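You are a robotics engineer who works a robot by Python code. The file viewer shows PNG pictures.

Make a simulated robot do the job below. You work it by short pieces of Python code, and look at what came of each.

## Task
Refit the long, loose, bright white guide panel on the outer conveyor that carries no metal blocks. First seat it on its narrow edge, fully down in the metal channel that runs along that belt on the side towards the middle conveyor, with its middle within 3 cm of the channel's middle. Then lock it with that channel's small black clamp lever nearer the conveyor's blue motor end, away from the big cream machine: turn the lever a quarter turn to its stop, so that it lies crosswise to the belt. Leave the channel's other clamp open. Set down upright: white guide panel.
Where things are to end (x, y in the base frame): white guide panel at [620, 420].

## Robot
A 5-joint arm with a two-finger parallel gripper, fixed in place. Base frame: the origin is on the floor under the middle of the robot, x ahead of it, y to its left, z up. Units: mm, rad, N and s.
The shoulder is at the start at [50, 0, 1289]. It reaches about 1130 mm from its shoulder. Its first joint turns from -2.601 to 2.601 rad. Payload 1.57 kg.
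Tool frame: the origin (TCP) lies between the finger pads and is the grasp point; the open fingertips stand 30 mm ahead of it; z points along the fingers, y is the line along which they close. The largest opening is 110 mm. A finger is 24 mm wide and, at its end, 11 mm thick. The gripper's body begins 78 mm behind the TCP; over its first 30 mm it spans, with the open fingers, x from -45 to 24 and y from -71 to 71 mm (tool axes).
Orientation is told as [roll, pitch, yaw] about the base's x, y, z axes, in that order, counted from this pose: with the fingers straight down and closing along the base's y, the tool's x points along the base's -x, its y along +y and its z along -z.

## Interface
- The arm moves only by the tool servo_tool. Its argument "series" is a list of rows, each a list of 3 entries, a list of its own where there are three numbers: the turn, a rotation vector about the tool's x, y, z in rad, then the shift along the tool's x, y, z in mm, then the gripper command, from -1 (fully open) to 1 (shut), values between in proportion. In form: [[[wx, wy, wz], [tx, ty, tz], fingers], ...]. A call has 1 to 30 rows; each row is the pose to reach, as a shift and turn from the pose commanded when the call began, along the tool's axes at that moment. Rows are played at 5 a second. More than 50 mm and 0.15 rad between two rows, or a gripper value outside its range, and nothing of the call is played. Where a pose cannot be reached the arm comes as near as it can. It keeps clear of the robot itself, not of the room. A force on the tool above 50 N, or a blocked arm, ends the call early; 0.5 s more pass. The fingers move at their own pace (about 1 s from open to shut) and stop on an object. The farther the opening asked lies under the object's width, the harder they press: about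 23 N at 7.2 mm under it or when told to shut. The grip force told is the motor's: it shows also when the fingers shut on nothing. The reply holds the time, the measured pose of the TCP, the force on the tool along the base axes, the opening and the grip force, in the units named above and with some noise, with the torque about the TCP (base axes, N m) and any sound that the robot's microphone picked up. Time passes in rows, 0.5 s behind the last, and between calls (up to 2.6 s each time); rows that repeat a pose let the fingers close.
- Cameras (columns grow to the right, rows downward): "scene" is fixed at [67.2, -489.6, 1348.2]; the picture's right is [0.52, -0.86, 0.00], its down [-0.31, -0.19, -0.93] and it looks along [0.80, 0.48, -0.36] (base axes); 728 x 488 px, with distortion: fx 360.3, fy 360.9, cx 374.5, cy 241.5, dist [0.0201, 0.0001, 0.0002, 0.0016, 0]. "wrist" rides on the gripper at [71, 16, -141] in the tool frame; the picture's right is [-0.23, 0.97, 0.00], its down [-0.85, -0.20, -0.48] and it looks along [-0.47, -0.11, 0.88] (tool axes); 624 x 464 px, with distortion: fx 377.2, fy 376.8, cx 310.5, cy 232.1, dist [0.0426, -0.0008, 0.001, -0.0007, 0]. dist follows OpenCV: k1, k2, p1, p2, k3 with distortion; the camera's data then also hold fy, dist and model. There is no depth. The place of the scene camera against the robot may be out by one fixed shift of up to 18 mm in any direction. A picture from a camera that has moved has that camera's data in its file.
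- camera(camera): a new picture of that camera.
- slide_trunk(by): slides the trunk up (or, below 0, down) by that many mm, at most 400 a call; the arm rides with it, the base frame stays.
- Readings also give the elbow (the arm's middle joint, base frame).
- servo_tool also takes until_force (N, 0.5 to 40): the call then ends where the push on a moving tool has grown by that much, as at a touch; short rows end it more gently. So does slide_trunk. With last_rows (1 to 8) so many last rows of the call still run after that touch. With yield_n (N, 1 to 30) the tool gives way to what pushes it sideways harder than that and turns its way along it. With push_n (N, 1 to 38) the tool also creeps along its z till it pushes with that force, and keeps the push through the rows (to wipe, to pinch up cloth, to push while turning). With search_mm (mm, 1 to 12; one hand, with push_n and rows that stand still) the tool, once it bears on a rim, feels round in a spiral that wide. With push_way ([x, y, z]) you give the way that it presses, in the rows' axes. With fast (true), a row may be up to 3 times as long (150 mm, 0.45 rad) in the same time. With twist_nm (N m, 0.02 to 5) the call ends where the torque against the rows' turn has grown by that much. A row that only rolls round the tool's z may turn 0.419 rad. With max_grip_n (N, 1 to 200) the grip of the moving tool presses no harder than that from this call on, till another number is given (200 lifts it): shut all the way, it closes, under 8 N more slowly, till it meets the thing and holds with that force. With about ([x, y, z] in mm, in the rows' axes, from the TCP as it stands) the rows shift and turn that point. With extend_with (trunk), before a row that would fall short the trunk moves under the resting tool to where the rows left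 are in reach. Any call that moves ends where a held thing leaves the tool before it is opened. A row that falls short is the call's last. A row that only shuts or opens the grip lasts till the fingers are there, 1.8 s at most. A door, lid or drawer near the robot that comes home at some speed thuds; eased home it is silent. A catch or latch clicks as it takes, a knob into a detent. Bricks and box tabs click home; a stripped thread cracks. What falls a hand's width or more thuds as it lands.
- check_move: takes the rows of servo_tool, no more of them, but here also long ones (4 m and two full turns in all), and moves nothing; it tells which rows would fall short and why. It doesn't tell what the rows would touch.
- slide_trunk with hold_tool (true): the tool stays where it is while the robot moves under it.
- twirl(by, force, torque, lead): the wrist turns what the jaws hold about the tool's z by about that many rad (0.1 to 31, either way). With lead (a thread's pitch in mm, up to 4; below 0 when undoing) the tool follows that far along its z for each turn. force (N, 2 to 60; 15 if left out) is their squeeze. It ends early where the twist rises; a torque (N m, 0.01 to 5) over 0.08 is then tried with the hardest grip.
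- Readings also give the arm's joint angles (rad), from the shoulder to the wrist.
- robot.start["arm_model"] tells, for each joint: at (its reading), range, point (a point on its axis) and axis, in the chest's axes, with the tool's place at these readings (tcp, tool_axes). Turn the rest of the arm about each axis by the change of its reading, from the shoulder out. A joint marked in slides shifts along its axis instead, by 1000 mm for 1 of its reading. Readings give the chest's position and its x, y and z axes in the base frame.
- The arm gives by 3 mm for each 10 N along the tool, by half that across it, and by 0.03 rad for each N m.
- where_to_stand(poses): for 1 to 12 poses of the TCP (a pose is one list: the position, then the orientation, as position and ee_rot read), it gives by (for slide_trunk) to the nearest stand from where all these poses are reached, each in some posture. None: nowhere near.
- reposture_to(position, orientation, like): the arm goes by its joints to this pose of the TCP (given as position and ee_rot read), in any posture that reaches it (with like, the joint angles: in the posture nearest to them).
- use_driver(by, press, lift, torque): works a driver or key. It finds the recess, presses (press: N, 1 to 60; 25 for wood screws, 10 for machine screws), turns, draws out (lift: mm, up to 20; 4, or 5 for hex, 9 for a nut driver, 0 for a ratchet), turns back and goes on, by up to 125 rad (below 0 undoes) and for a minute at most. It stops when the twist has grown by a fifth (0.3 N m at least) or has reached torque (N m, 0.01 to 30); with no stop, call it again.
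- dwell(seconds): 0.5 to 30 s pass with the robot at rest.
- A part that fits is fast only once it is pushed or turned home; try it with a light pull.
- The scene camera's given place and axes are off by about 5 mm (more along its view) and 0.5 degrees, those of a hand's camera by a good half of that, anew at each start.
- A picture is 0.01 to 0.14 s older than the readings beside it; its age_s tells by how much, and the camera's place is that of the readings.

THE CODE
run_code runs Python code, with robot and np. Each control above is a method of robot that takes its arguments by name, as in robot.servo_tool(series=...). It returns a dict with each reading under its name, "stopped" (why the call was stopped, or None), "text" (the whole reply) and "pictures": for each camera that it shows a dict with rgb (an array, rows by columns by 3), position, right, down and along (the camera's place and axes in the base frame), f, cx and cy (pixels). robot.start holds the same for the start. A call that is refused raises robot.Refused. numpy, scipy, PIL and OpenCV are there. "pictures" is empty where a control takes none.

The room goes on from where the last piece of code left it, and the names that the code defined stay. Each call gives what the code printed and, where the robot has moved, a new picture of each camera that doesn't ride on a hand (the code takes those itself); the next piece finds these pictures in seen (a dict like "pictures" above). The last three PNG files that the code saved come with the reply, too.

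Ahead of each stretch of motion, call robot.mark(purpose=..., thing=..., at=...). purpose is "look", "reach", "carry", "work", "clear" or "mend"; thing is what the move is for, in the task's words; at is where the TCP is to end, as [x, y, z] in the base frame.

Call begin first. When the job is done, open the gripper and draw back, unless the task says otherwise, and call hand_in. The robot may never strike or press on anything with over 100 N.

Request:
begin()

```text
The code runs in /workdir/runs/start0.
time: 0.0
position: [519.4, 429.9, 1051.3]
ee_rot: [0.0, -0.002, 0.0]
force: [0.0, -0.1, -0.3]
torque: [0.03, 0.01, 0.0]
grip_width: 110.0
finger_force: 0.1
joint angles: [-0.744, 0.0, 0.0, 0.117, 0.0, -1.571, 0.744]
elbow: [446.7, 363.8, 1287.9]
trunk travel left (down, up): [-784.0, 186.0]
chest position: [-0.8, 0.0, 1289.0]
chest axes: [[1.0, 0.0, 0.0001], [0.0, 1.0, 0.0], [-0.0001, 0.0, 1.0]]
at 0 s; pictures: scene
```

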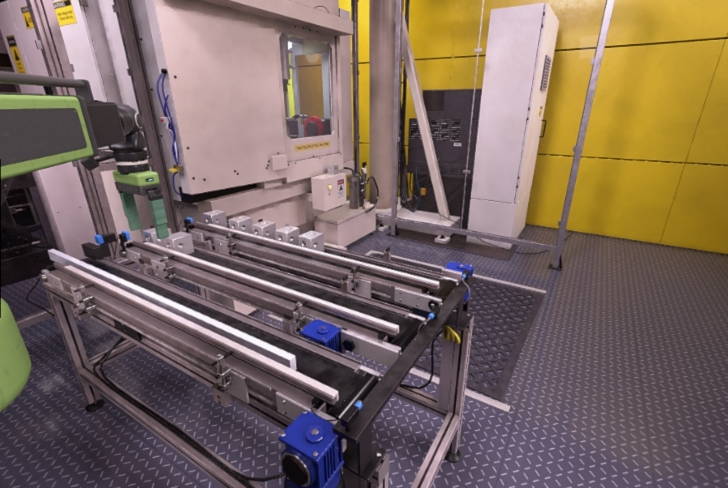

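```python
from PIL import Image
import json
print({k:(v if k not in('pictures',) else None) for k,v in robot.start.items()})
r=robot.camera(camera='wrist'); w=r['pictures']['wrist']
print({k:v for k,v in w.items() if k!='rgb'})
s=robot.camera(camera='scene')['pictures']['scene']
print({k:v for k,v in s.items() if k!='rgb'})
Image.fromarray(w['rgb']).resize((1248,928),Image.LANCZOS).save('w0.png')
Image.fromarray(s['rgb']).crop((20,180,500,488)).resize((1920,1232),Image.LANCZOS).save('s0.png')
w0=w;s0=s
```

```text
{'stopped': None, 'text': 'time: 0.0\nposition: [519.4, 429.9, 1051.3]\nee_rot: [0.0, -0.002, 0.0]\nforce: [0.0, -0.1, -0.3]\ntorque: [0.03, 0.01, 0.0]\ngrip_width: 110.0\nfinger_force: 0.1\njoint angles: [-0.744, 0.0, 0.0, 0.117, 0.0, -1.571, 0.744]\nelbow: [446.7, 363.8, 1287.9]\ntrunk travel left (down, up): [-784.0, 186.0]\nchest position: [-0.8, 0.0, 1289.0]\nchest axes: [[1.0, 0.0, 0.0001], [0.0, 1.0, 0.0], [-0.0001, 0.0, 1.0]]', 'time': 0.0, 'position': [519.4, 429.9, 1051.3], 'ee_rot': [0.0, -0.002, 0.0], 'force': [0.0, -0.1, -0.3], 'torque': [0.03, 0.01, 0.0], 'grip_width': 110.0, 'finger_force': 0.1, 'joint angles': [-0.744, 0.0, 0.0, 0.117, 0.0, -1.571, 0.744], 'elbow': [446.7, 363.8, 1287.9], 'trunk travel left (down, up)': [-784.0, 186.0], 'chest position': [-0.8, 0.0, 1289.0], 'chest axes': [[1.0, 0.0, 0.0001], [0.0, 1.0, 0.0], [-0.0001, 0.0, 1.0]], 'pictures': None, 'arm_model': {'at': [-0.74299, 0.0, 0.0, 0.11624, 0.0, -1.57062, 0.74281], 'range': [[-2.56563, 2.56563], [0.0, 0.0], [0.0, 0.0], [0.0, 0.38397], [-2.86234, 2.86234], [-2.00713, 2.00713], [-3.00197, 3.00197]], 'point': [[50.1, -0.1, -109.9], [50.2, -0.1, 0.1], [344.8, 270.5, 0.1], [445.1, 362.7, 0.1], [445.1, 362.7, 0.1], [518.8, 430.3, 0.1], [518.8, 430.4, -64.9]], 'axis': [[-0.0001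, 0.0, -1.0], [0.0, 0.0, 0.0], [0.0, 0.0, 0.0], [0.7365, 0.6764, -0.0001], [0.7365, 0.6764, -0.0001], [0.6764, -0.7365, -0.0001], [0.0, 0.0001, -1.0]], 'slides': [False, False, False, True, False, False, False], 'tcp': [518.8, 430.4, -237.9], 'tool_axes': [[-1.0, 0.0, 0.0], [0.0, 1.0, 0.0001], [0.0, 0.0001, -1.0]]}}
{'position': array([ 447.2,  447.7, 1191.1]), 'right': array([ 2.282e-01,  9.737e-01, -8.000e-04]), 'down': array([ 0.8551, -0.2   ,  0.4784]), 'along': array([ 0.4656, -0.1099, -0.8782]), 'f': 377.2, 'cx': 310.5, 'cy': 232.1, 'fy': 376.8, 'dist': array([ 0.0426, -0.0008,  0.001 , -0.0007,  0.    ]), 'model': 'radial', 'age_s': 0.097}
{'position': array([  67.2, -489.6, 1348.2]), 'right': array([ 0.5155, -0.8569,  0.    ]), 'down': array([-0.3114, -0.1873, -0.9316]), 'along': array([ 0.7983,  0.4803, -0.3634]), 'f': 360.3, 'cx': 374.5, 'cy': 241.5, 'fy': 360.9, 'dist': array([0.0201, 0.0001, 0.0002, 0.0016, 0.    ]), 'model': 'radial', 'age_s': 0.097}
at 0 s; pictures: w0.png, s0.png
```

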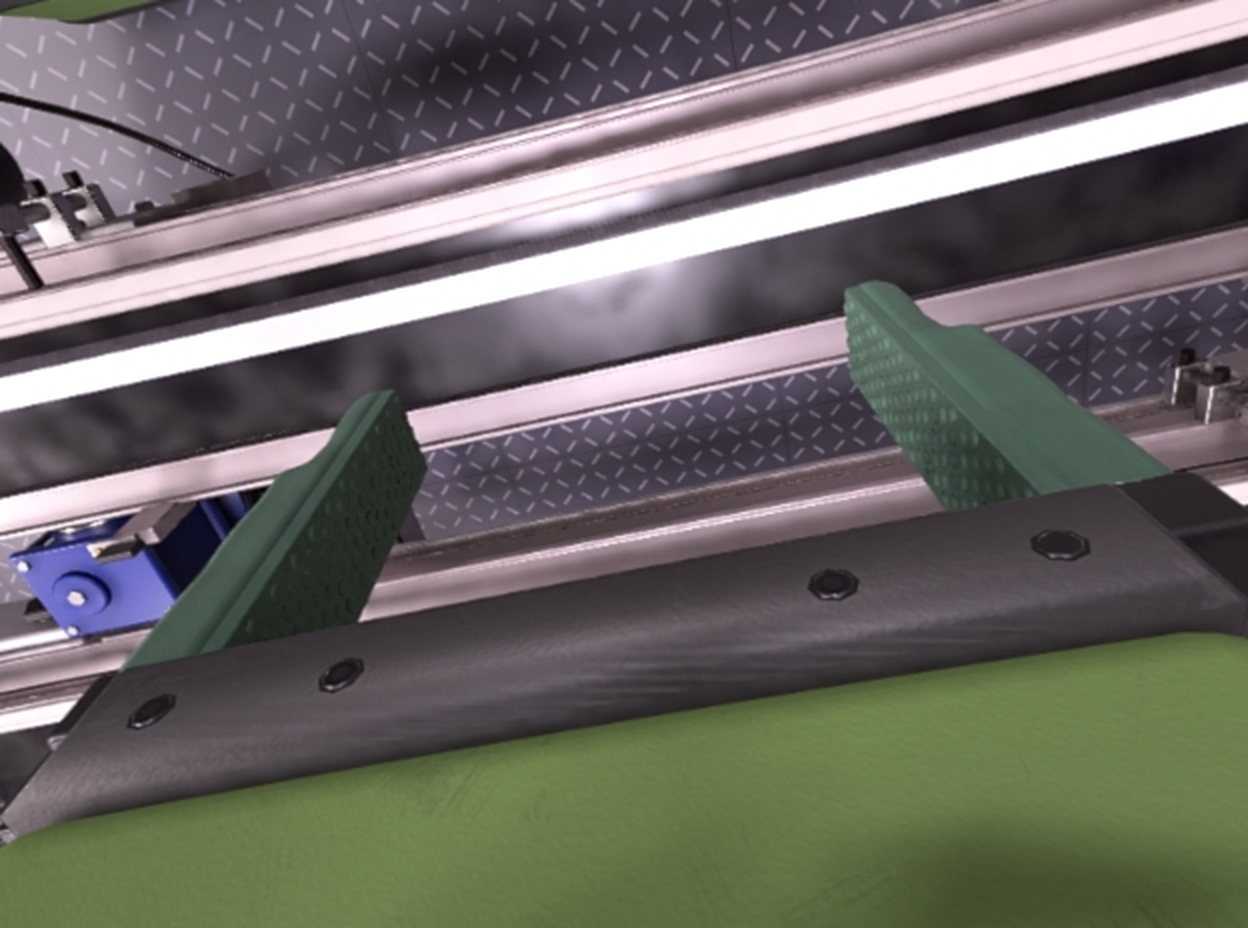

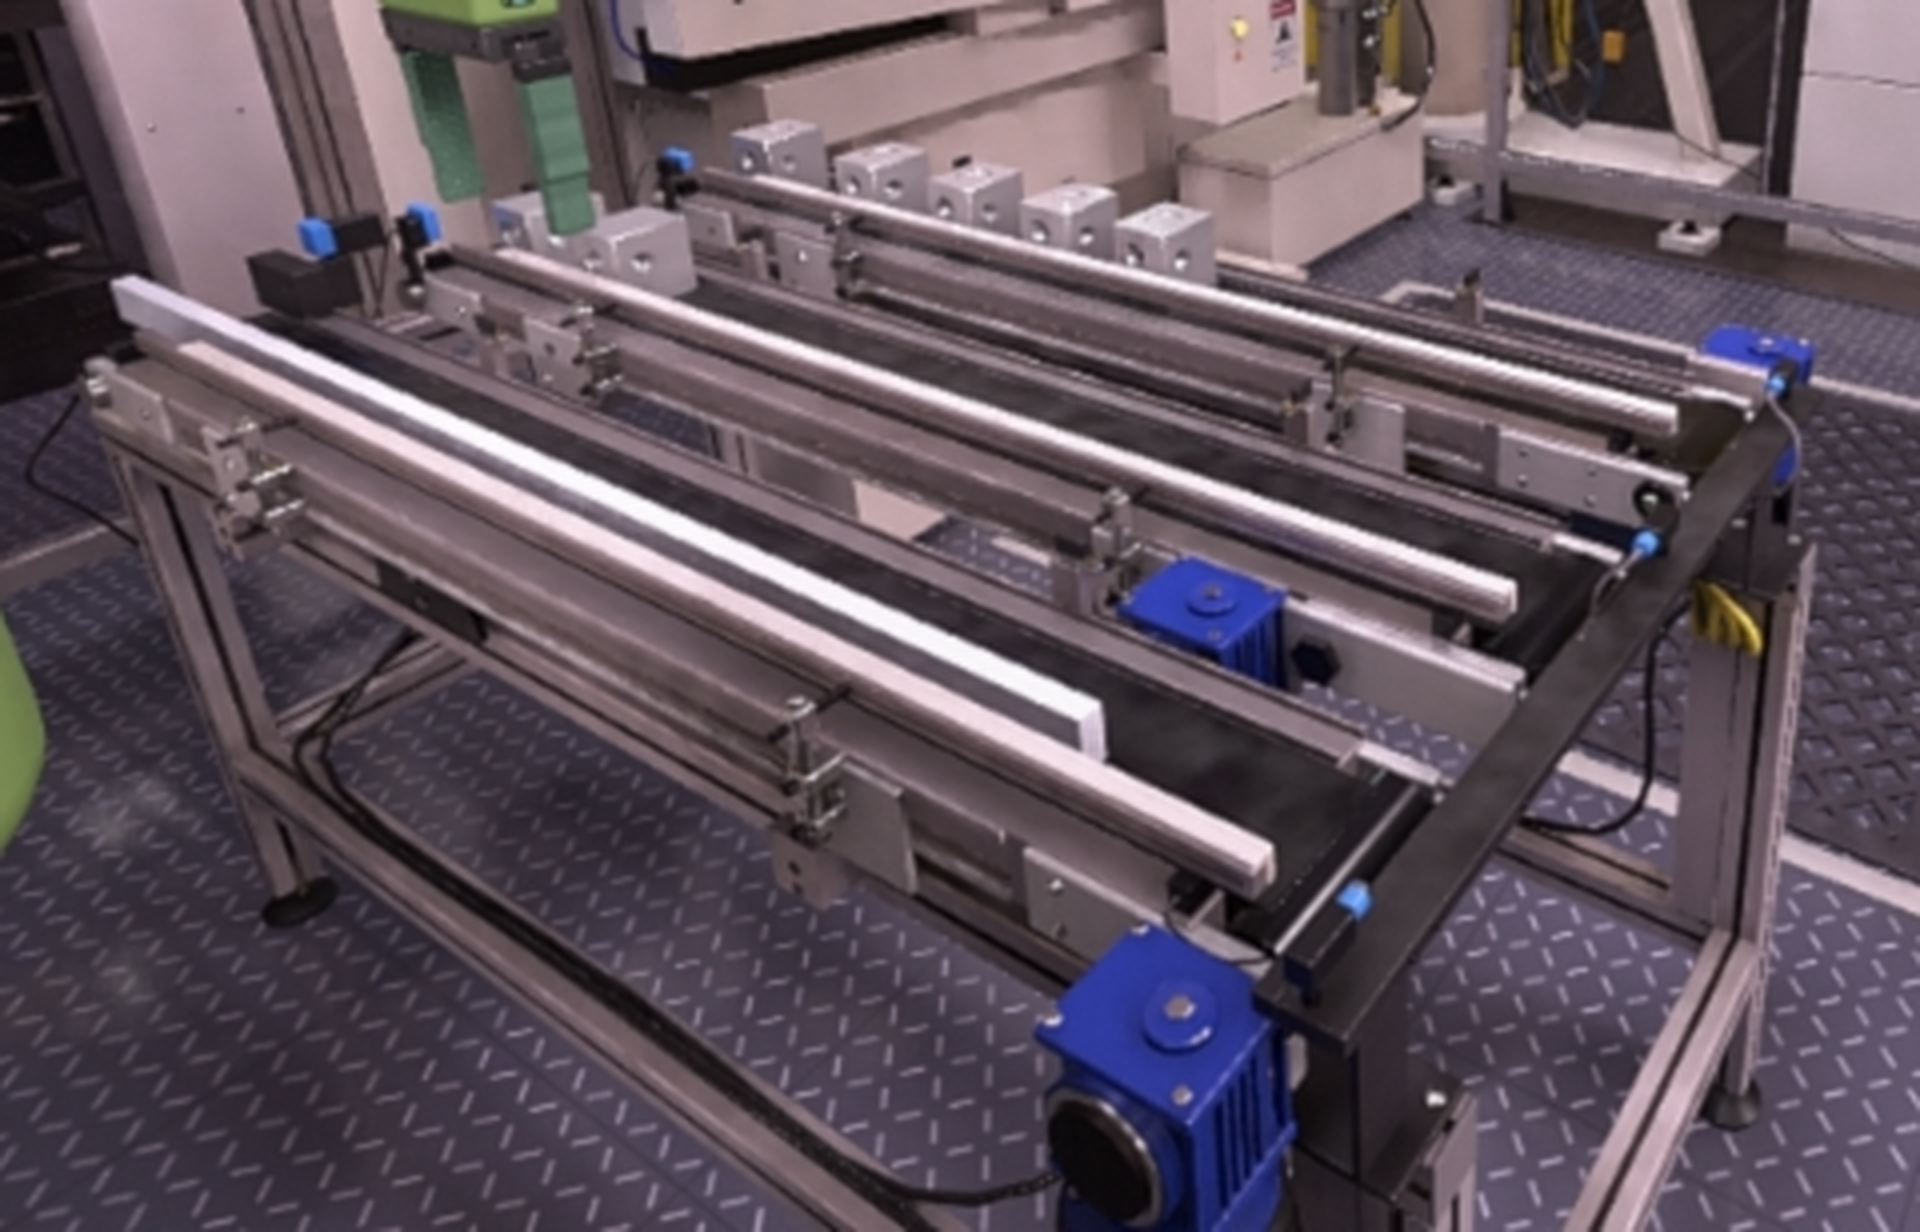

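```python
import cv2
from scipy.spatial.transform import Rotation as Rot
def K(c): return np.array([[c['f'],0,c['cx']],[0,c.get('fy',c['f']),c['cy']],[0,0,1.]])
def RC(c): return np.array([c['right'],c['down'],c['along']],float)
def ray(c,u,v):
    p=cv2.undistortPoints(np.array([[[u,v]]],float),K(c),np.array(c['dist'],float))[0,0]
    d=RC(c).T@np.array([p[0],p[1],1]);return d/np.linalg.norm(d)
def atz(c,u,v,z):
    d=ray(c,u,v);o=np.array(c['position']);return o+d*(z-o[2])/d[2]
def atx(c,u,v,x):
    d=ray(c,u,v);o=np.array(c['position']);return o+d*(x-o[0])/d[0]
def proj(c,P):
    P=np.atleast_2d(np.array(P,float));q=(P-np.array(c['position']))@RC(c).T
    return cv2.projectPoints(q,np.zeros(3),np.zeros(3),K(c),np.array(c['dist'],float))[0][:,0]
def tri(*obs):
    A=np.zeros((3,3));b=np.zeros(3)
    for c,u,v in obs:
        d=ray(c,u,v);M=np.eye(3)-np.outer(d,d);A+=M;b+=M@np.array(c['position'])
    P=np.linalg.solve(A,b);return P,[np.round(proj(c,P)[0]-[u,v],1) for c,u,v in obs]
from PIL import ImageDraw
def crop(c,box,k,name,gamma=1.0,pts=None,step=10):
    a=c['rgb'] if isinstance(c,dict) else c
    a=(255*(np.clip(a,0,255)/255.)**gamma).astype(np.uint8)
    im=Image.fromarray(a).crop(box).resize(((box[2]-box[0])*k,(box[3]-box[1])*k),Image.BICUBIC)
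    d=ImageDraw.Draw(im)
    for u in range((box[0]//step+1)*step,box[2],step):
        x=(u-box[0]+.5)*k;d.line([x,0,x,8],fill='yellow');d.text((x+2,8),str(u),fill='yellow')
    for v in range((box[1]//step+1)*step,box[3],step):
        y=(v-box[1]+.5)*k;d.line([0,y,8,y],fill='yellow');d.text((10,y-5),str(v),fill='yellow')
    if pts is not None:
        for u,v in pts:
            x=(u-box[0]+.5)*k;y=(v-box[1]+.5)*k;d.ellipse([x-2,y-2,x+2,y+2],fill='red')
    im.save(name)
def avg(cam,n=8):
    L=[robot.camera(camera=cam)['pictures'][cam] for i in range(n)]
    c=dict(L[-1]);c['rgb']=np.mean([l['rgb'].astype(float) for l in L],0)
    for k in('position','right','down','along'): c[k]=np.mean([l[k] for l in L],0)
    return c
s0=avg('scene');w0=avg('wrist')
crop(s0,(200,280,400,420),8,'a.png',0.7)
crop(s0,(30,210,210,330),8,'b.png',0.7)
crop(w0,(0,180,240,340),6,'c.png',0.8)
```

```text
at 0 s; pictures: a.png, b.png, c.png
```

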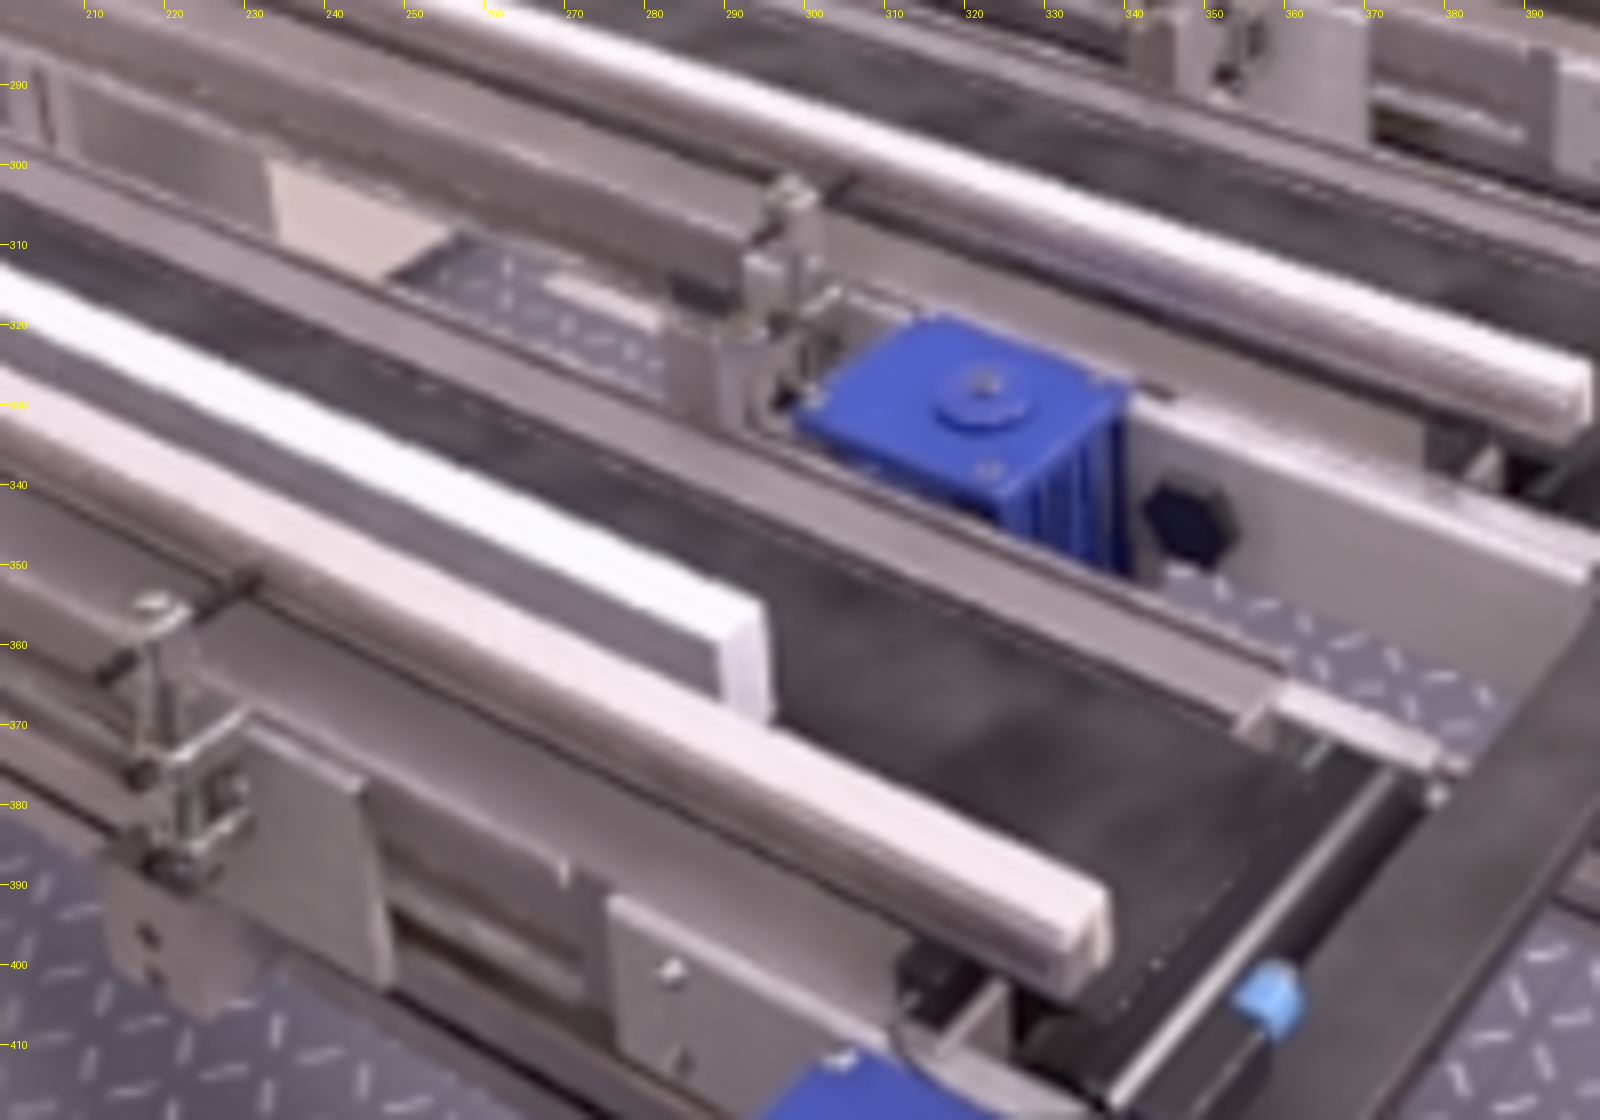

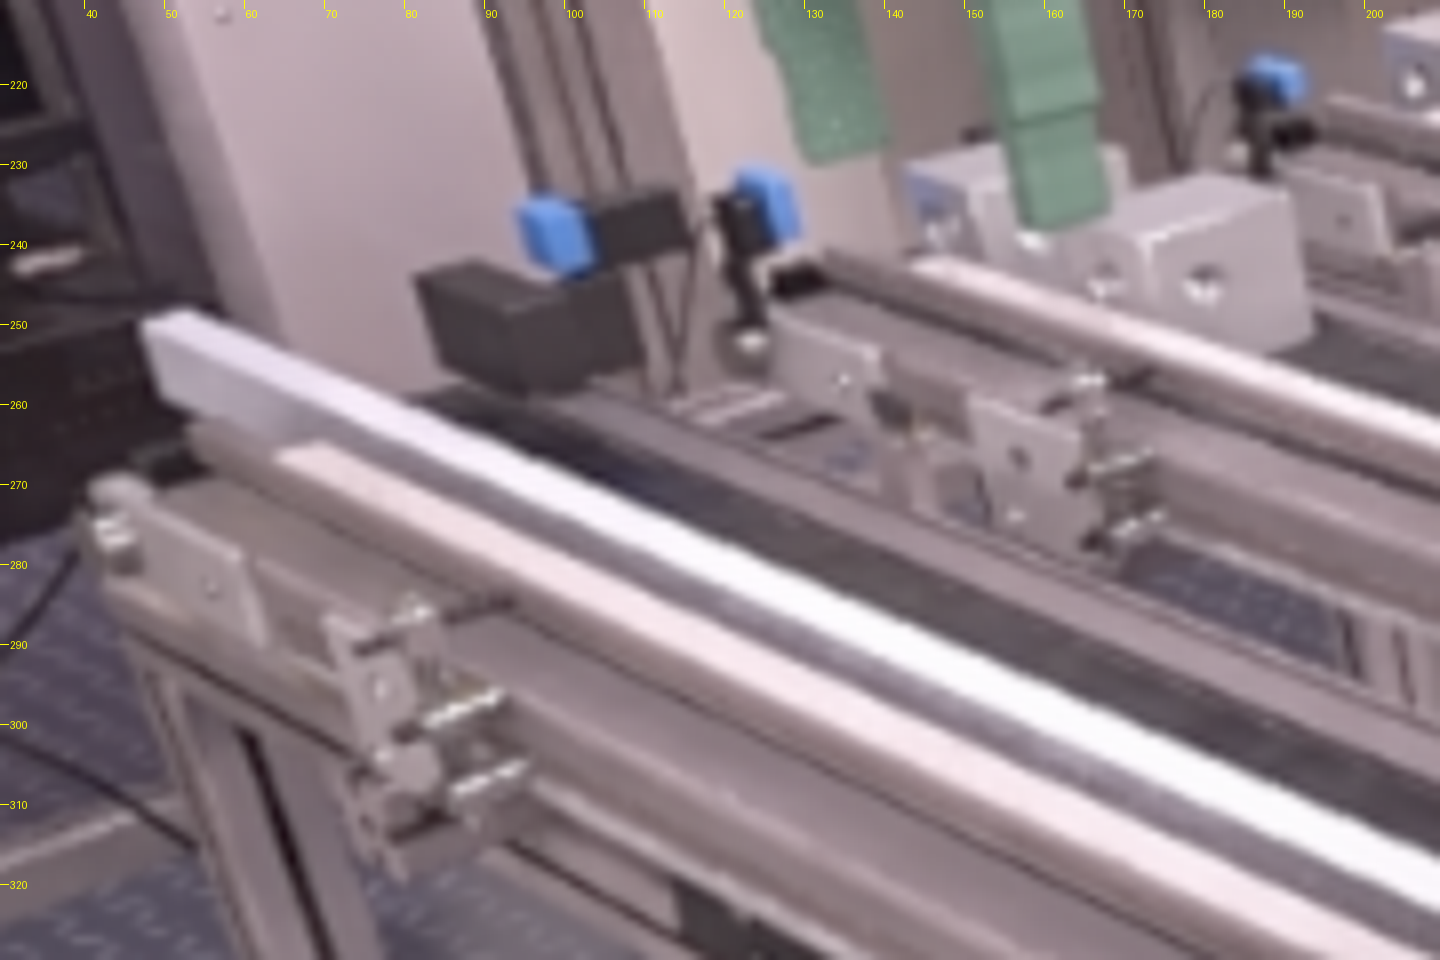

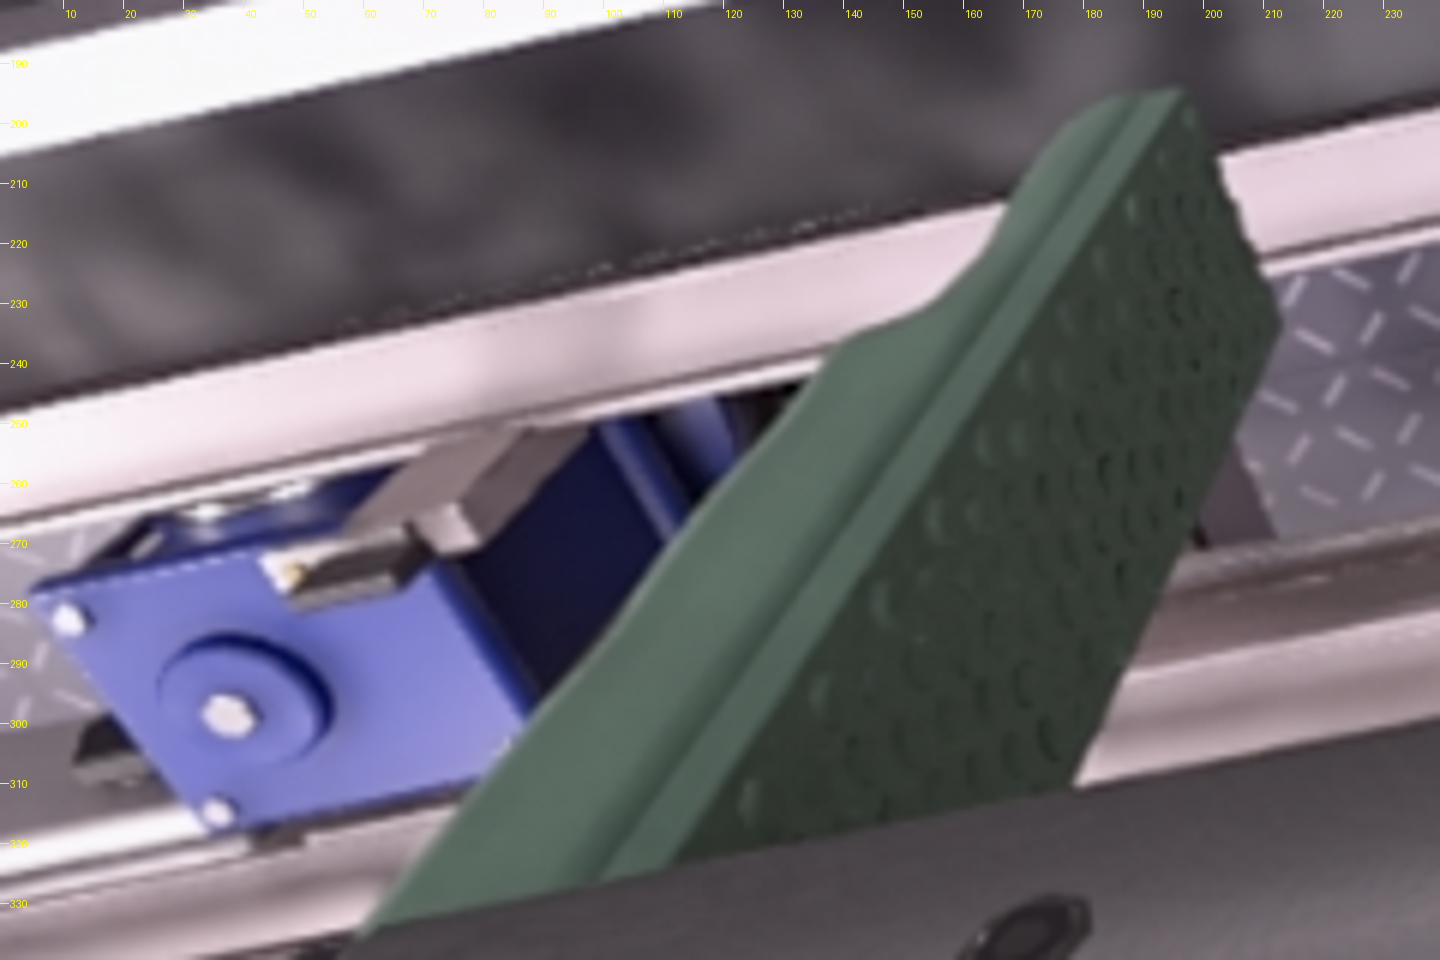

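```python
print('pivot',tri((w0,48,275),(s0,292,319.5)))
print('motor',tri((w0,37.5,298.5),(s0,322.5,327.3)))
print('motor bolt',tri((w0,10.5,282.5),(s0,323,338)))
print('motor bolt',tri((w0,35.5,314.5),(s0,337,326.5)))
print(proj(s0,[[519.4,429.9-60,1021.3],[519.4,429.9+60,1021.3]]))
def prof(c,u,v0,v1):
    g=c['rgb'][v0:v1,u].mean(1);print(u,[(v0+i,int(x)) for i,x in enumerate(g)])
prof(w0,310,60,240)
prof(w0,600,0,160)
prof(w0,10,150,280)
prof(s0,250,305,365)
crop(w0,(200,80,440,240),6,'c.png',1.0)
crop(w0,(440,0,624,240),5,'b.png',1.0)
```

```text
pivot (array([628.47665078,  95.32618338, 827.97044779]), [array([-0.4,  2.3]), array([-0.7,  0.9])])
motor (array([673.11710707,  34.66204158, 799.00623367]), [array([-0.5,  2.6]), array([-0.8,  1.1])])
motor bolt (array([645.40640015,  10.98606689, 792.80238843]), [array([-0.4,  2.2]), array([-0.7,  0.9])])
motor bolt (array([701.31282651,   9.82666748, 792.56888269]), [array([-0.7,  3.2]), array([-0.9,  1.4])])
[[170.55263548 242.63614477]
 [143.45940685 233.98779197]]
310 [(60, 234), (61, 239), (62, 232), (63, 214), (64, 193), (65, 171), (66, 143), (67, 114), (68, 95), (69, 88), (70, 83), (71, 81), (72, 81), (73, 100), (74, 122), (75, 135), (76, 206), (77, 223), (78, 227), (79, 234), (80, 239), (81, 240), (82, 239), (83, 239), (84, 239), (85, 240), (86, 240), (87, 241), (88, 242), (89, 237), (90, 214), (91, 219), (92, 235), (93, 240), (94, 238), (95, 227), (96, 209), (97, 226), (98, 245), (99, 246), (100, 244), (101, 243), (102, 237), (103, 226), (104, 210), (105, 189), (106, 164), (107, 138), (108, 113), (109, 90), (110, 87), (111, 81), (112, 82), (113, 83), (114, 85), (115, 93), (116, 110), (117, 147), (118, 235), (119, 251), (120, 250), (121, 250), (122, 250), (123, 250), (124, 250), (125, 250), (126, 250), (127, 250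), (128, 250), (129, 250), (130, 250), (131, 250), (132, 250), (133, 250), (134, 250), (135, 248), (136, 228), (137, 208), (138, 199), (139, 191), (140, 181), (141, 173), (142, 166), (143, 161), (144, 157), (145, 153), (146, 150), (147, 147), (148, 144), (149, 141), (150, 140), (151, 140), (152, 141), (153, 141), (154, 143), (155, 146), (156, 149), (157, 152), (158, 154), (159, 153), (160, 152), (161, 152), (162, 150), (163, 148), (164, 146), (165, 144), (166, 142), (167, 139), (168, 137), (169, 135), (170, 133), (171, 132), (172, 130), (173, 128), (174, 127), (175, 124), (176, 122), (177, 118), (178, 109), (179, 71), (180, 43), (181, 35), (182, 106), (183, 230), (184, 237), (185, 236), (186, 240), (187, 240), (188, 238), (189, 237), (190, 236), (191, 235), (192, 233), (193, 232), (194, 229), (195, 226), (196, 221), (197, 215), (198, 212), (199, 208), (200, 162), (201, 91), (202, 132), (203, 229), (204, 211), (205, 116), (206, 89), (207, 94), (208, 98), (209, 110), (210, 112), (211, 95), (212, 90), (213, 89), (214, 87), (215, 85), (216, 82), (217, 80), (218, 76), (219, 74), (220, 72), (221, 70), (222, 65), (223, 67), (224, 68), (225, 66), (226, 63), (227, 69), (228, 90), (229, 74), (230, 60), (231, 59), (232, 60), (233, 72), (234, 96), (235, 101), (236, 89), (237, 71), (238, 63), (239, 64)]
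600 [(0, 138), (1, 150), (2, 191), (3, 226), (4, 233), (5, 233), (6, 232), (7, 232), (8, 232), (9, 232), (10, 232), (11, 232), (12, 232), (13, 232), (14, 230), (15, 212), (16, 206), (17, 224), (18, 230), (19, 228), (20, 229), (21, 224), (22, 206), (23, 136), (24, 53), (25, 25), (26, 29), (27, 29), (28, 28), (29, 28), (30, 27), (31, 26), (32, 25), (33, 24), (34, 24), (35, 22), (36, 21), (37, 34), (38, 69), (39, 87), (40, 90), (41, 87), (42, 87), (43, 92), (44, 110), (45, 131), (46, 190), (47, 248), (48, 251), (49, 250), (50, 250), (51, 250), (52, 250), (53, 250), (54, 250), (55, 250), (56, 250), (57, 250), (58, 250), (59, 250), (60, 250), (61, 250), (62, 250), (63, 250), (64, 250), (65, 251), (66, 234), (67, 104), (68, 25), (69, 30), (70, 30), (71, 30), (72, 29), (73, 28), (74, 27), (75, 27), (76, 27), (77, 27), (78, 27), (79, 27), (80, 27), (81, 28), (82, 29), (83, 30), (84, 32), (85, 33), (86, 35), (87, 36), (88, 37), (89, 37), (90, 37), (91, 38), (92, 40), (93, 40), (94, 41), (95, 41), (96, 42), (97, 42), (98, 42), (99, 42), (100, 41), (101, 41), (102, 40), (103, 40), (104, 40), (105, 41), (106, 41), (107, 42), (108, 42), (109, 40), (110, 39), (111, 37), (112, 35), (113, 33), (114, 31), (115, 40), (116, 44), (117, 46), (118, 92), (119, 140), (120, 138), (121, 122), (122, 117), (123, 119), (124, 120), (125, 122), (126, 126), (127, 127), (128, 129), (129, 131), (130, 132), (131, 132), (132, 131), (133, 129), (134, 126), (135, 121), (136, 119), (137, 114), (138, 93), (139, 83), (140, 112), (141, 141), (142, 132), (143, 91), (144, 80), (145, 106), (146, 108), (147, 83), (148, 65), (149, 63), (150, 63), (151, 63), (152, 62), (153, 61), (154, 60), (155, 59), (156, 58), (157, 59), (158, 75), (159, 84)]
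10 [(150, 214), (151, 233), (152, 234), (153, 233), (154, 234), (155, 234), (156, 234), (157, 235), (158, 235), (159, 231), (160, 212), (161, 205), (162, 224), (163, 231), (164, 231), (165, 226), (166, 203), (167, 122), (168, 54), (169, 41), (170, 42), (171, 40), (172, 39), (173, 39), (174, 38), (175, 39), (176, 39), (177, 40), (178, 44), (179, 66), (180, 80), (181, 79), (182, 80), (183, 81), (184, 80), (185, 85), (186, 150), (187, 239), (188, 249), (189, 247), (190, 247), (191, 247), (192, 247), (193, 247), (194, 247), (195, 247), (196, 247), (197, 247), (198, 247), (199, 247), (200, 247), (201, 248), (202, 247), (203, 210), (204, 106), (205, 76), (206, 81), (207, 80), (208, 78), (209, 77), (210, 75), (211, 73), (212, 72), (213, 71), (214, 70), (215, 70), (216, 71), (217, 72), (218, 74), (219, 75), (220, 77), (221, 79), (222, 80), (223, 82), (224, 83), (225, 84), (226, 85), (227, 87), (228, 86), (229, 85), (230, 84), (231, 84), (232, 85), (233, 87), (234, 90), (235, 93), (236, 96), (237, 98), (238, 97), (239, 93), (240, 89), (241, 84), (242, 78), (243, 67), (244, 45), (245, 38), (246, 90), (247, 208), (248, 241), (249, 237), (250, 243), (251, 245), (252, 244), (253, 244), (254, 244), (255, 244), (256, 243), (257, 242), (258, 240), (259, 236), (260, 230), (261, 225), (262, 220), (263, 190), (264, 110), (265, 114), (266, 228), (267, 230), (268, 183), (269, 161), (270, 160), (271, 160), (272, 161), (273, 161), (274, 158), (275, 104), (276, 57), (277, 79), (278, 141), (279, 138)]
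250 [(305, 118), (306, 156), (307, 179), (308, 179), (309, 177), (310, 179), (311, 179), (312, 159), (313, 80), (314, 39), (315, 67), (316, 129), (317, 96), (318, 71), (319, 110), (320, 130), (321, 131), (322, 130), (323, 133), (324, 112), (325, 53), (326, 42), (327, 49), (328, 48), (329, 48), (330, 50), (331, 52), (332, 57), (333, 56), (334, 57), (335, 130), (336, 235), (337, 249), (338, 248), (339, 248), (340, 249), (341, 235), (342, 149), (343, 91), (344, 89), (345, 89), (346, 85), (347, 81), (348, 89), (349, 156), (350, 221), (351, 224), (352, 226), (353, 228), (354, 228), (355, 219), (356, 161), (357, 123), (358, 97), (359, 77), (360, 66), (361, 58), (362, 68), (363, 56), (364, 35)]
at 0 s; pictures: c.png, b.png
```

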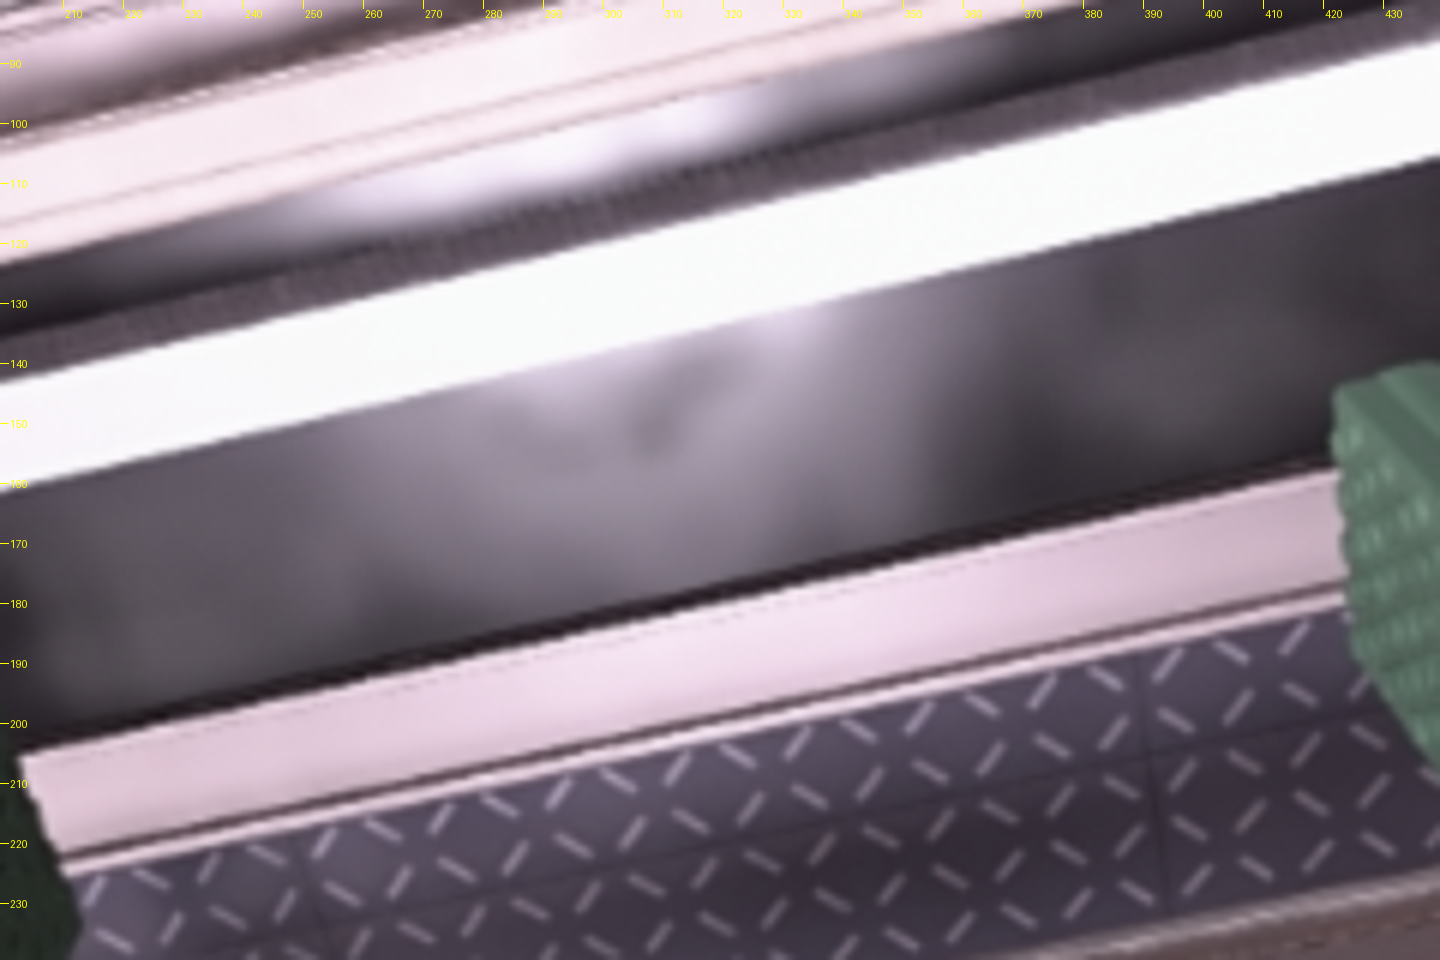

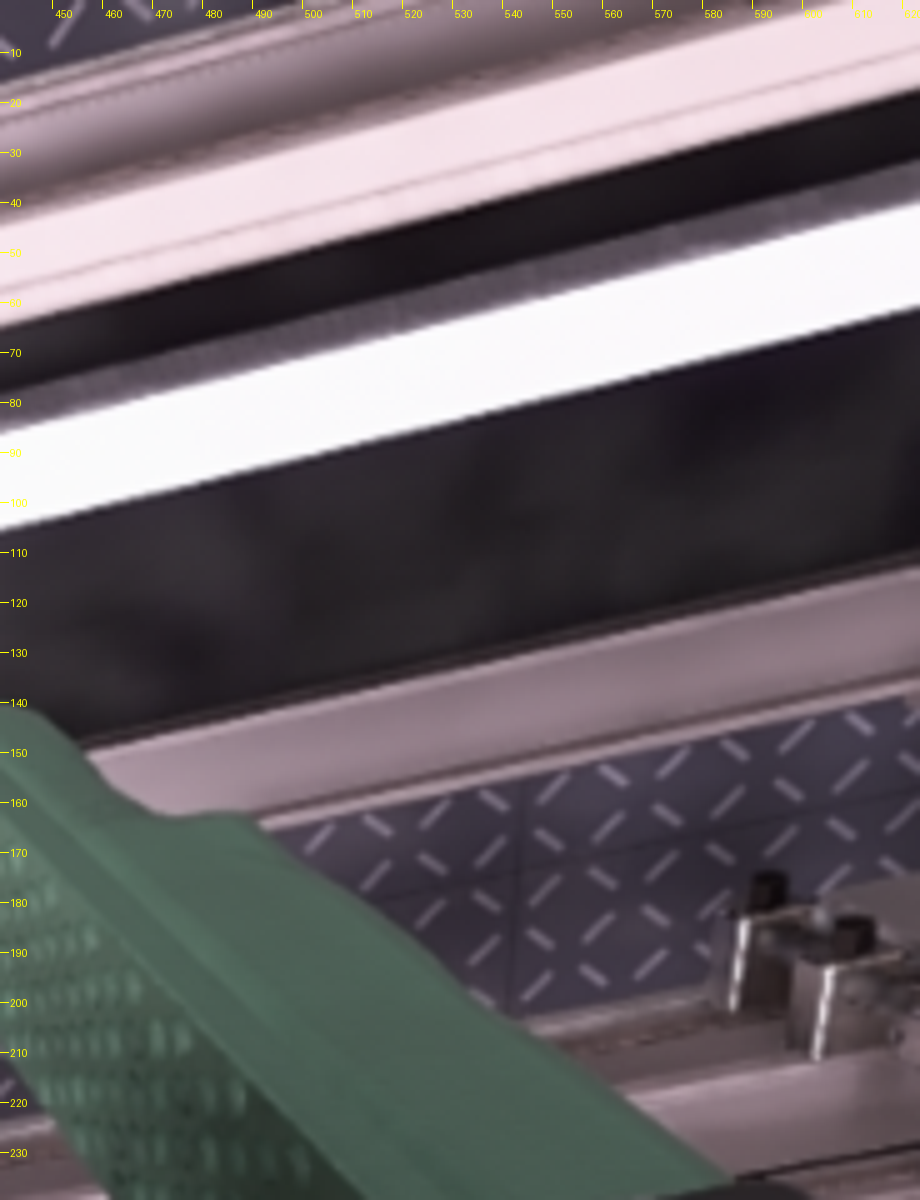

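```python
from scipy.optimize import least_squares
def adj(c,dp,dr=(0,0,0)):
    c=dict(c);R=Rot.from_rotvec(dr).as_matrix();c['position']=np.array(c['position'])+dp
    for k in('right','down','along'): c[k]=R@np.array(c[k])
    return c
fp=[([519.4-11,429.9-65,1021.3],(157.8,238.3)),([519.4+11,429.9-65,1021.3],(167.7,236.5)),([519.4-11,429.9+55,1021.3],(130.5,230)),([519.4+11,429.9+55,1021.3],(139.7,228))]
pairs=[((48,275),(292,319.5)),((37.5,298.5),(322.5,327.3)),((10.5,282.5),(323,338)),((35.5,314.5),(337,326.5))]
def res(p):
    c=adj(s0,p[:3],p[3:6]);r=[]
    for P,uv in fp: r+=list((proj(c,P)[0]-uv)/0.7)
    for a,b in pairs:
        _,e=tri((w0,*a),(c,*b));P=_
        r+=list((proj(w0,P)[0]-a)/1.5)+list(proj(c,P)[0]-b)
    return np.r_[r,p[:3]/12,p[3:6]/0.006]
o=least_squares(res,np.zeros(6),x_scale=[1,1,1,.001,.001,.001]);print(o.x,np.round(o.fun,1))
sc=adj(s0,o.x[:3],o.x[3:])
for a,b in pairs: print(tri((w0,*a),(sc,*b)))
def plane(c,a,b):
    n=np.cross(ray(c,*a),ray(c,*b));return n/np.linalg.norm(n),np.array(c['position'])
def hit(c,uv,pl):
    d=ray(c,*uv);o=np.array(c['position']);return o+d*((pl[1]-o)@pl[0])/(d@pl[0])
pn=plane(w0,(10,186.1),(600,45.9));pf=plane(w0,(10,203.4),(600,66.7))
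print('near edge',hit(sc,(289,360),pn),hit(sc,(47.5,249.7),pn))
print('far edge',hit(sc,(294.5,354.6),pf),hit(sc,(53,248.3),pf))
cn=plane(w0,(10,246.4),(600,118));cf=plane(w0,(10,268),(600,142.8))
print('chan',hit(sc,(250,324.4),cn),hit(sc,(250,316.8),cf),hit(sc,(353.5,369.5),cn),hit(sc,(360,362.5),cf))
for z in (800,815,830):
  print(z)
  for n,l in dict(pn=[(10,186.1),(310,117.3),(600,45.9)],pf=[(10,203.4),(310,136),(600,66.7)],cn=[(10,246.4),(310,182.2),(600,118)],cf=[(10,268),(310,204.6),(600,142.8)]).items():
    print(n,[np.round(atz(w0,*p,z),1) for p in l])
```

```text
[ 8.81340308e+00 -2.89302363e+00 -1.79246117e+01  3.01897598e-03
  7.98003694e-03 -9.26798601e-03] [ 0.8  0.4 -0.5 -1.1  0.4  0.3  0.1 -0.5 -0.1  0.7 -0.3  0.4 -0.1  0.3
 -0.2  0.2 -0.1  0.3 -0.1  0.2 -0.1  0.5 -0.2  0.3  0.7 -0.2 -1.5  0.5
  1.3 -1.5]
(array([633.98231962,  82.55374844, 813.48746739]), [array([-0.2,  1. ]), array([-0.3,  0.4])])
(array([678.27875483,  22.11944811, 784.88354703]), [array([-0.1,  0.5]), array([-0.2,  0.2])])
(array([649.59555581,  -1.67387268, 779.38164961]), [array([-0.1,  0.4]), array([-0.1,  0.2])])
(array([706.51759944,  -2.62672488, 778.47187157]), [array([-0.2,  0.7]), array([-0.2,  0.3])])
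near edge [523.41489028 -10.7557779  807.69162448] [ 523.06016939 1153.59558059  822.90150245]
far edge [540.71856465 -10.97195177 809.83419007] [ 540.92322378 1160.42065488  820.47810317]
chan [600.73734875 201.99859559 779.14989193] [631.86092793 238.20224777 772.88042425] [ 602.85142232 -123.48354022  771.356911  ] [ 634.4548685  -120.24627866  766.10306073]
800
pn [array([525.2,  95.8, 800. ]), array([525.8, 428.5, 800. ]), array([526.6, 698.7, 800. ])]
pf [array([543.4,  83.6, 800. ]), array([544.1, 424.1, 800. ]), array([544.9, 701.2, 800. ])]
cn [array([592.6,  51. , 800. ]), array([593.5, 412.5, 800. ]), array([594.2, 707.7, 800. ])]
cf [array([619.6,  33.2, 800. ]), array([619.8, 406.3, 800. ]), array([620.4, 711. , 800. ])]
815
pn [array([522.2, 109.3, 815. ]), array([522.7, 429.2, 815. ]), array([523.6, 689.1, 815. ])]
pf [array([539.7,  97.6, 815. ]), array([540.3, 425. , 815. ]), array([541.1, 691.5, 815. ])]
cn [array([587. ,  66.2, 815. ]), array([587.8, 413.9, 815. ]), array([588.5, 697.7, 815. ])]
cf [array([613. ,  49.1, 815. ]), array([613.1, 407.9, 815. ]), array([613.8, 700.9, 815. ])]
830
pn [array([519.2, 122.8, 830. ]), array([519.7, 429.9, 830. ]), array([520.5, 679.5, 830. ])]
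pf [array([536. , 111.6, 830. ]), array([536.6, 425.9, 830. ]), array([537.4, 681.8, 830. ])]
cn [array([581.4,  81.5, 830. ]), array([582.2, 415.2, 830. ]), array([582.9, 687.8, 830. ])]
cf [array([606.4,  65. , 830. ]), array([606.5, 409.5, 830. ]), array([607.1, 690.8, 830. ])]
at 0 s; pictures: none, as the robot has not moved
```

```python
from scipy.ndimage import map_coordinates,gaussian_filter1d
def edge(c,a,b,sign=0,hw=2.5,n=60):
    g=np.asarray(c['rgb'],float).mean(2);a=np.array(a,float);b=np.array(b,float)
    t=(b-a)/np.linalg.norm(b-a);nn=np.array([-t[1],t[0]]);s=np.arange(-hw-2,hw+2.01,.1);out=[];D=[]
    for f in np.linspace(0,1,n):
        p=a+f*(b-a)
        v=np.mean([map_coordinates(g,[(p[1]+k*t[1]+s*nn[1]),(p[0]+k*t[0]+s*nn[0])],order=1) for k in(-1,0,1)],0)
        D.append(gaussian_filter1d(v,5,order=1))
    D=np.array(D);m=abs(s)<=hw
    if sign==0:
        M=D.mean(0)*m;sign=np.sign(M[np.argmax(abs(M))])
    for f,d in zip(np.linspace(0,1,n),D):
        out.append(a+f*(b-a)+s[np.argmax(sign*d*m)]*nn)
    return np.array(out)
def fitplane(c,pts):
    R=np.array([ray(c,*p) for p in pts]);k=np.ones(len(R),bool)
    for i in range(5):
        n=np.linalg.svd(R[k])[2][-1];e=R@n*c['f'];sd=1.48*np.median(abs(e));k=abs(e)<2.5*sd+1e-3
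    return n,sd,pts[k]
Y={'pn':((85,267.5),(285,358)),'pf':((85,262),(290,352.5)),'rn':((70,268.8),(328,395.8)),'rf':((75,267),(333,388)),'mf':((150,243),(392,323)),'ff':((230,228),(435,280))}
V={'cab1':((489.5,20),(470.5,195)),'cab2':((542,15),(514.5,200)),'post':((607,10),(556,250)),'col':((370,10),(371,150)),'mach':((141,20),(179,185))}
SL={}
for k,(a,b) in {**Y,**V}.items():
    n,sd,p=fitplane(s0,edge(s0,a,b));SL[k]=(n,p);print(k,np.round(n,4),round(sd,2),len(p),p[0].round(1),p[-1].round(1))
crop(s0,(0,0,728,488),2,'a.png',0.8,np.vstack([v[1] for v in SL.values()]),50)
```

```text
pn [-0.7569 -0.0029 -0.6535] 0.05 60 [ 85.1 267.3] [285. 358.]
pf [-0.7441 -0.0021 -0.668 ] 0.06 60 [ 84.9 262.2] [289.9 352.8]
rn [-0.7806 -0.0043 -0.625 ] 0.1 60 [ 69.6 269.7] [328.9 394. ]
rf [-0.7697 -0.0026 -0.6384] 0.06 58 [ 74.9 267.3] [332.9 388.2]
mf [0.6049 0.0016 0.7963] 0.07 60 [150.3 242.2] [392.1 322.8]
ff [-0.4772 -0.0017 -0.8788] 0.08 59 [229.9 228.4] [435.  280.2]
cab1 [ 0.2726 -0.9621 -0.0037] 0.09 60 [489.3  20. ] [470.3 195. ]
cab2 [ 0.1648 -0.9863 -0.0027] 0.13 60 [542.1  15. ] [513.3 199.8]
post [-0.046   0.9989 -0.0017] 0.11 53 [604.8   9.5] [555.7 249.9]
col [ 0.5278 -0.8493 -0.0011] 0.16 60 [368.8  10. ] [369.2 150. ]
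mach [-0.8658  0.4991 -0.0352] 1.67 60 [138.8  20.5] [180.8 184.6]
at 0 s; pictures: a.png
```

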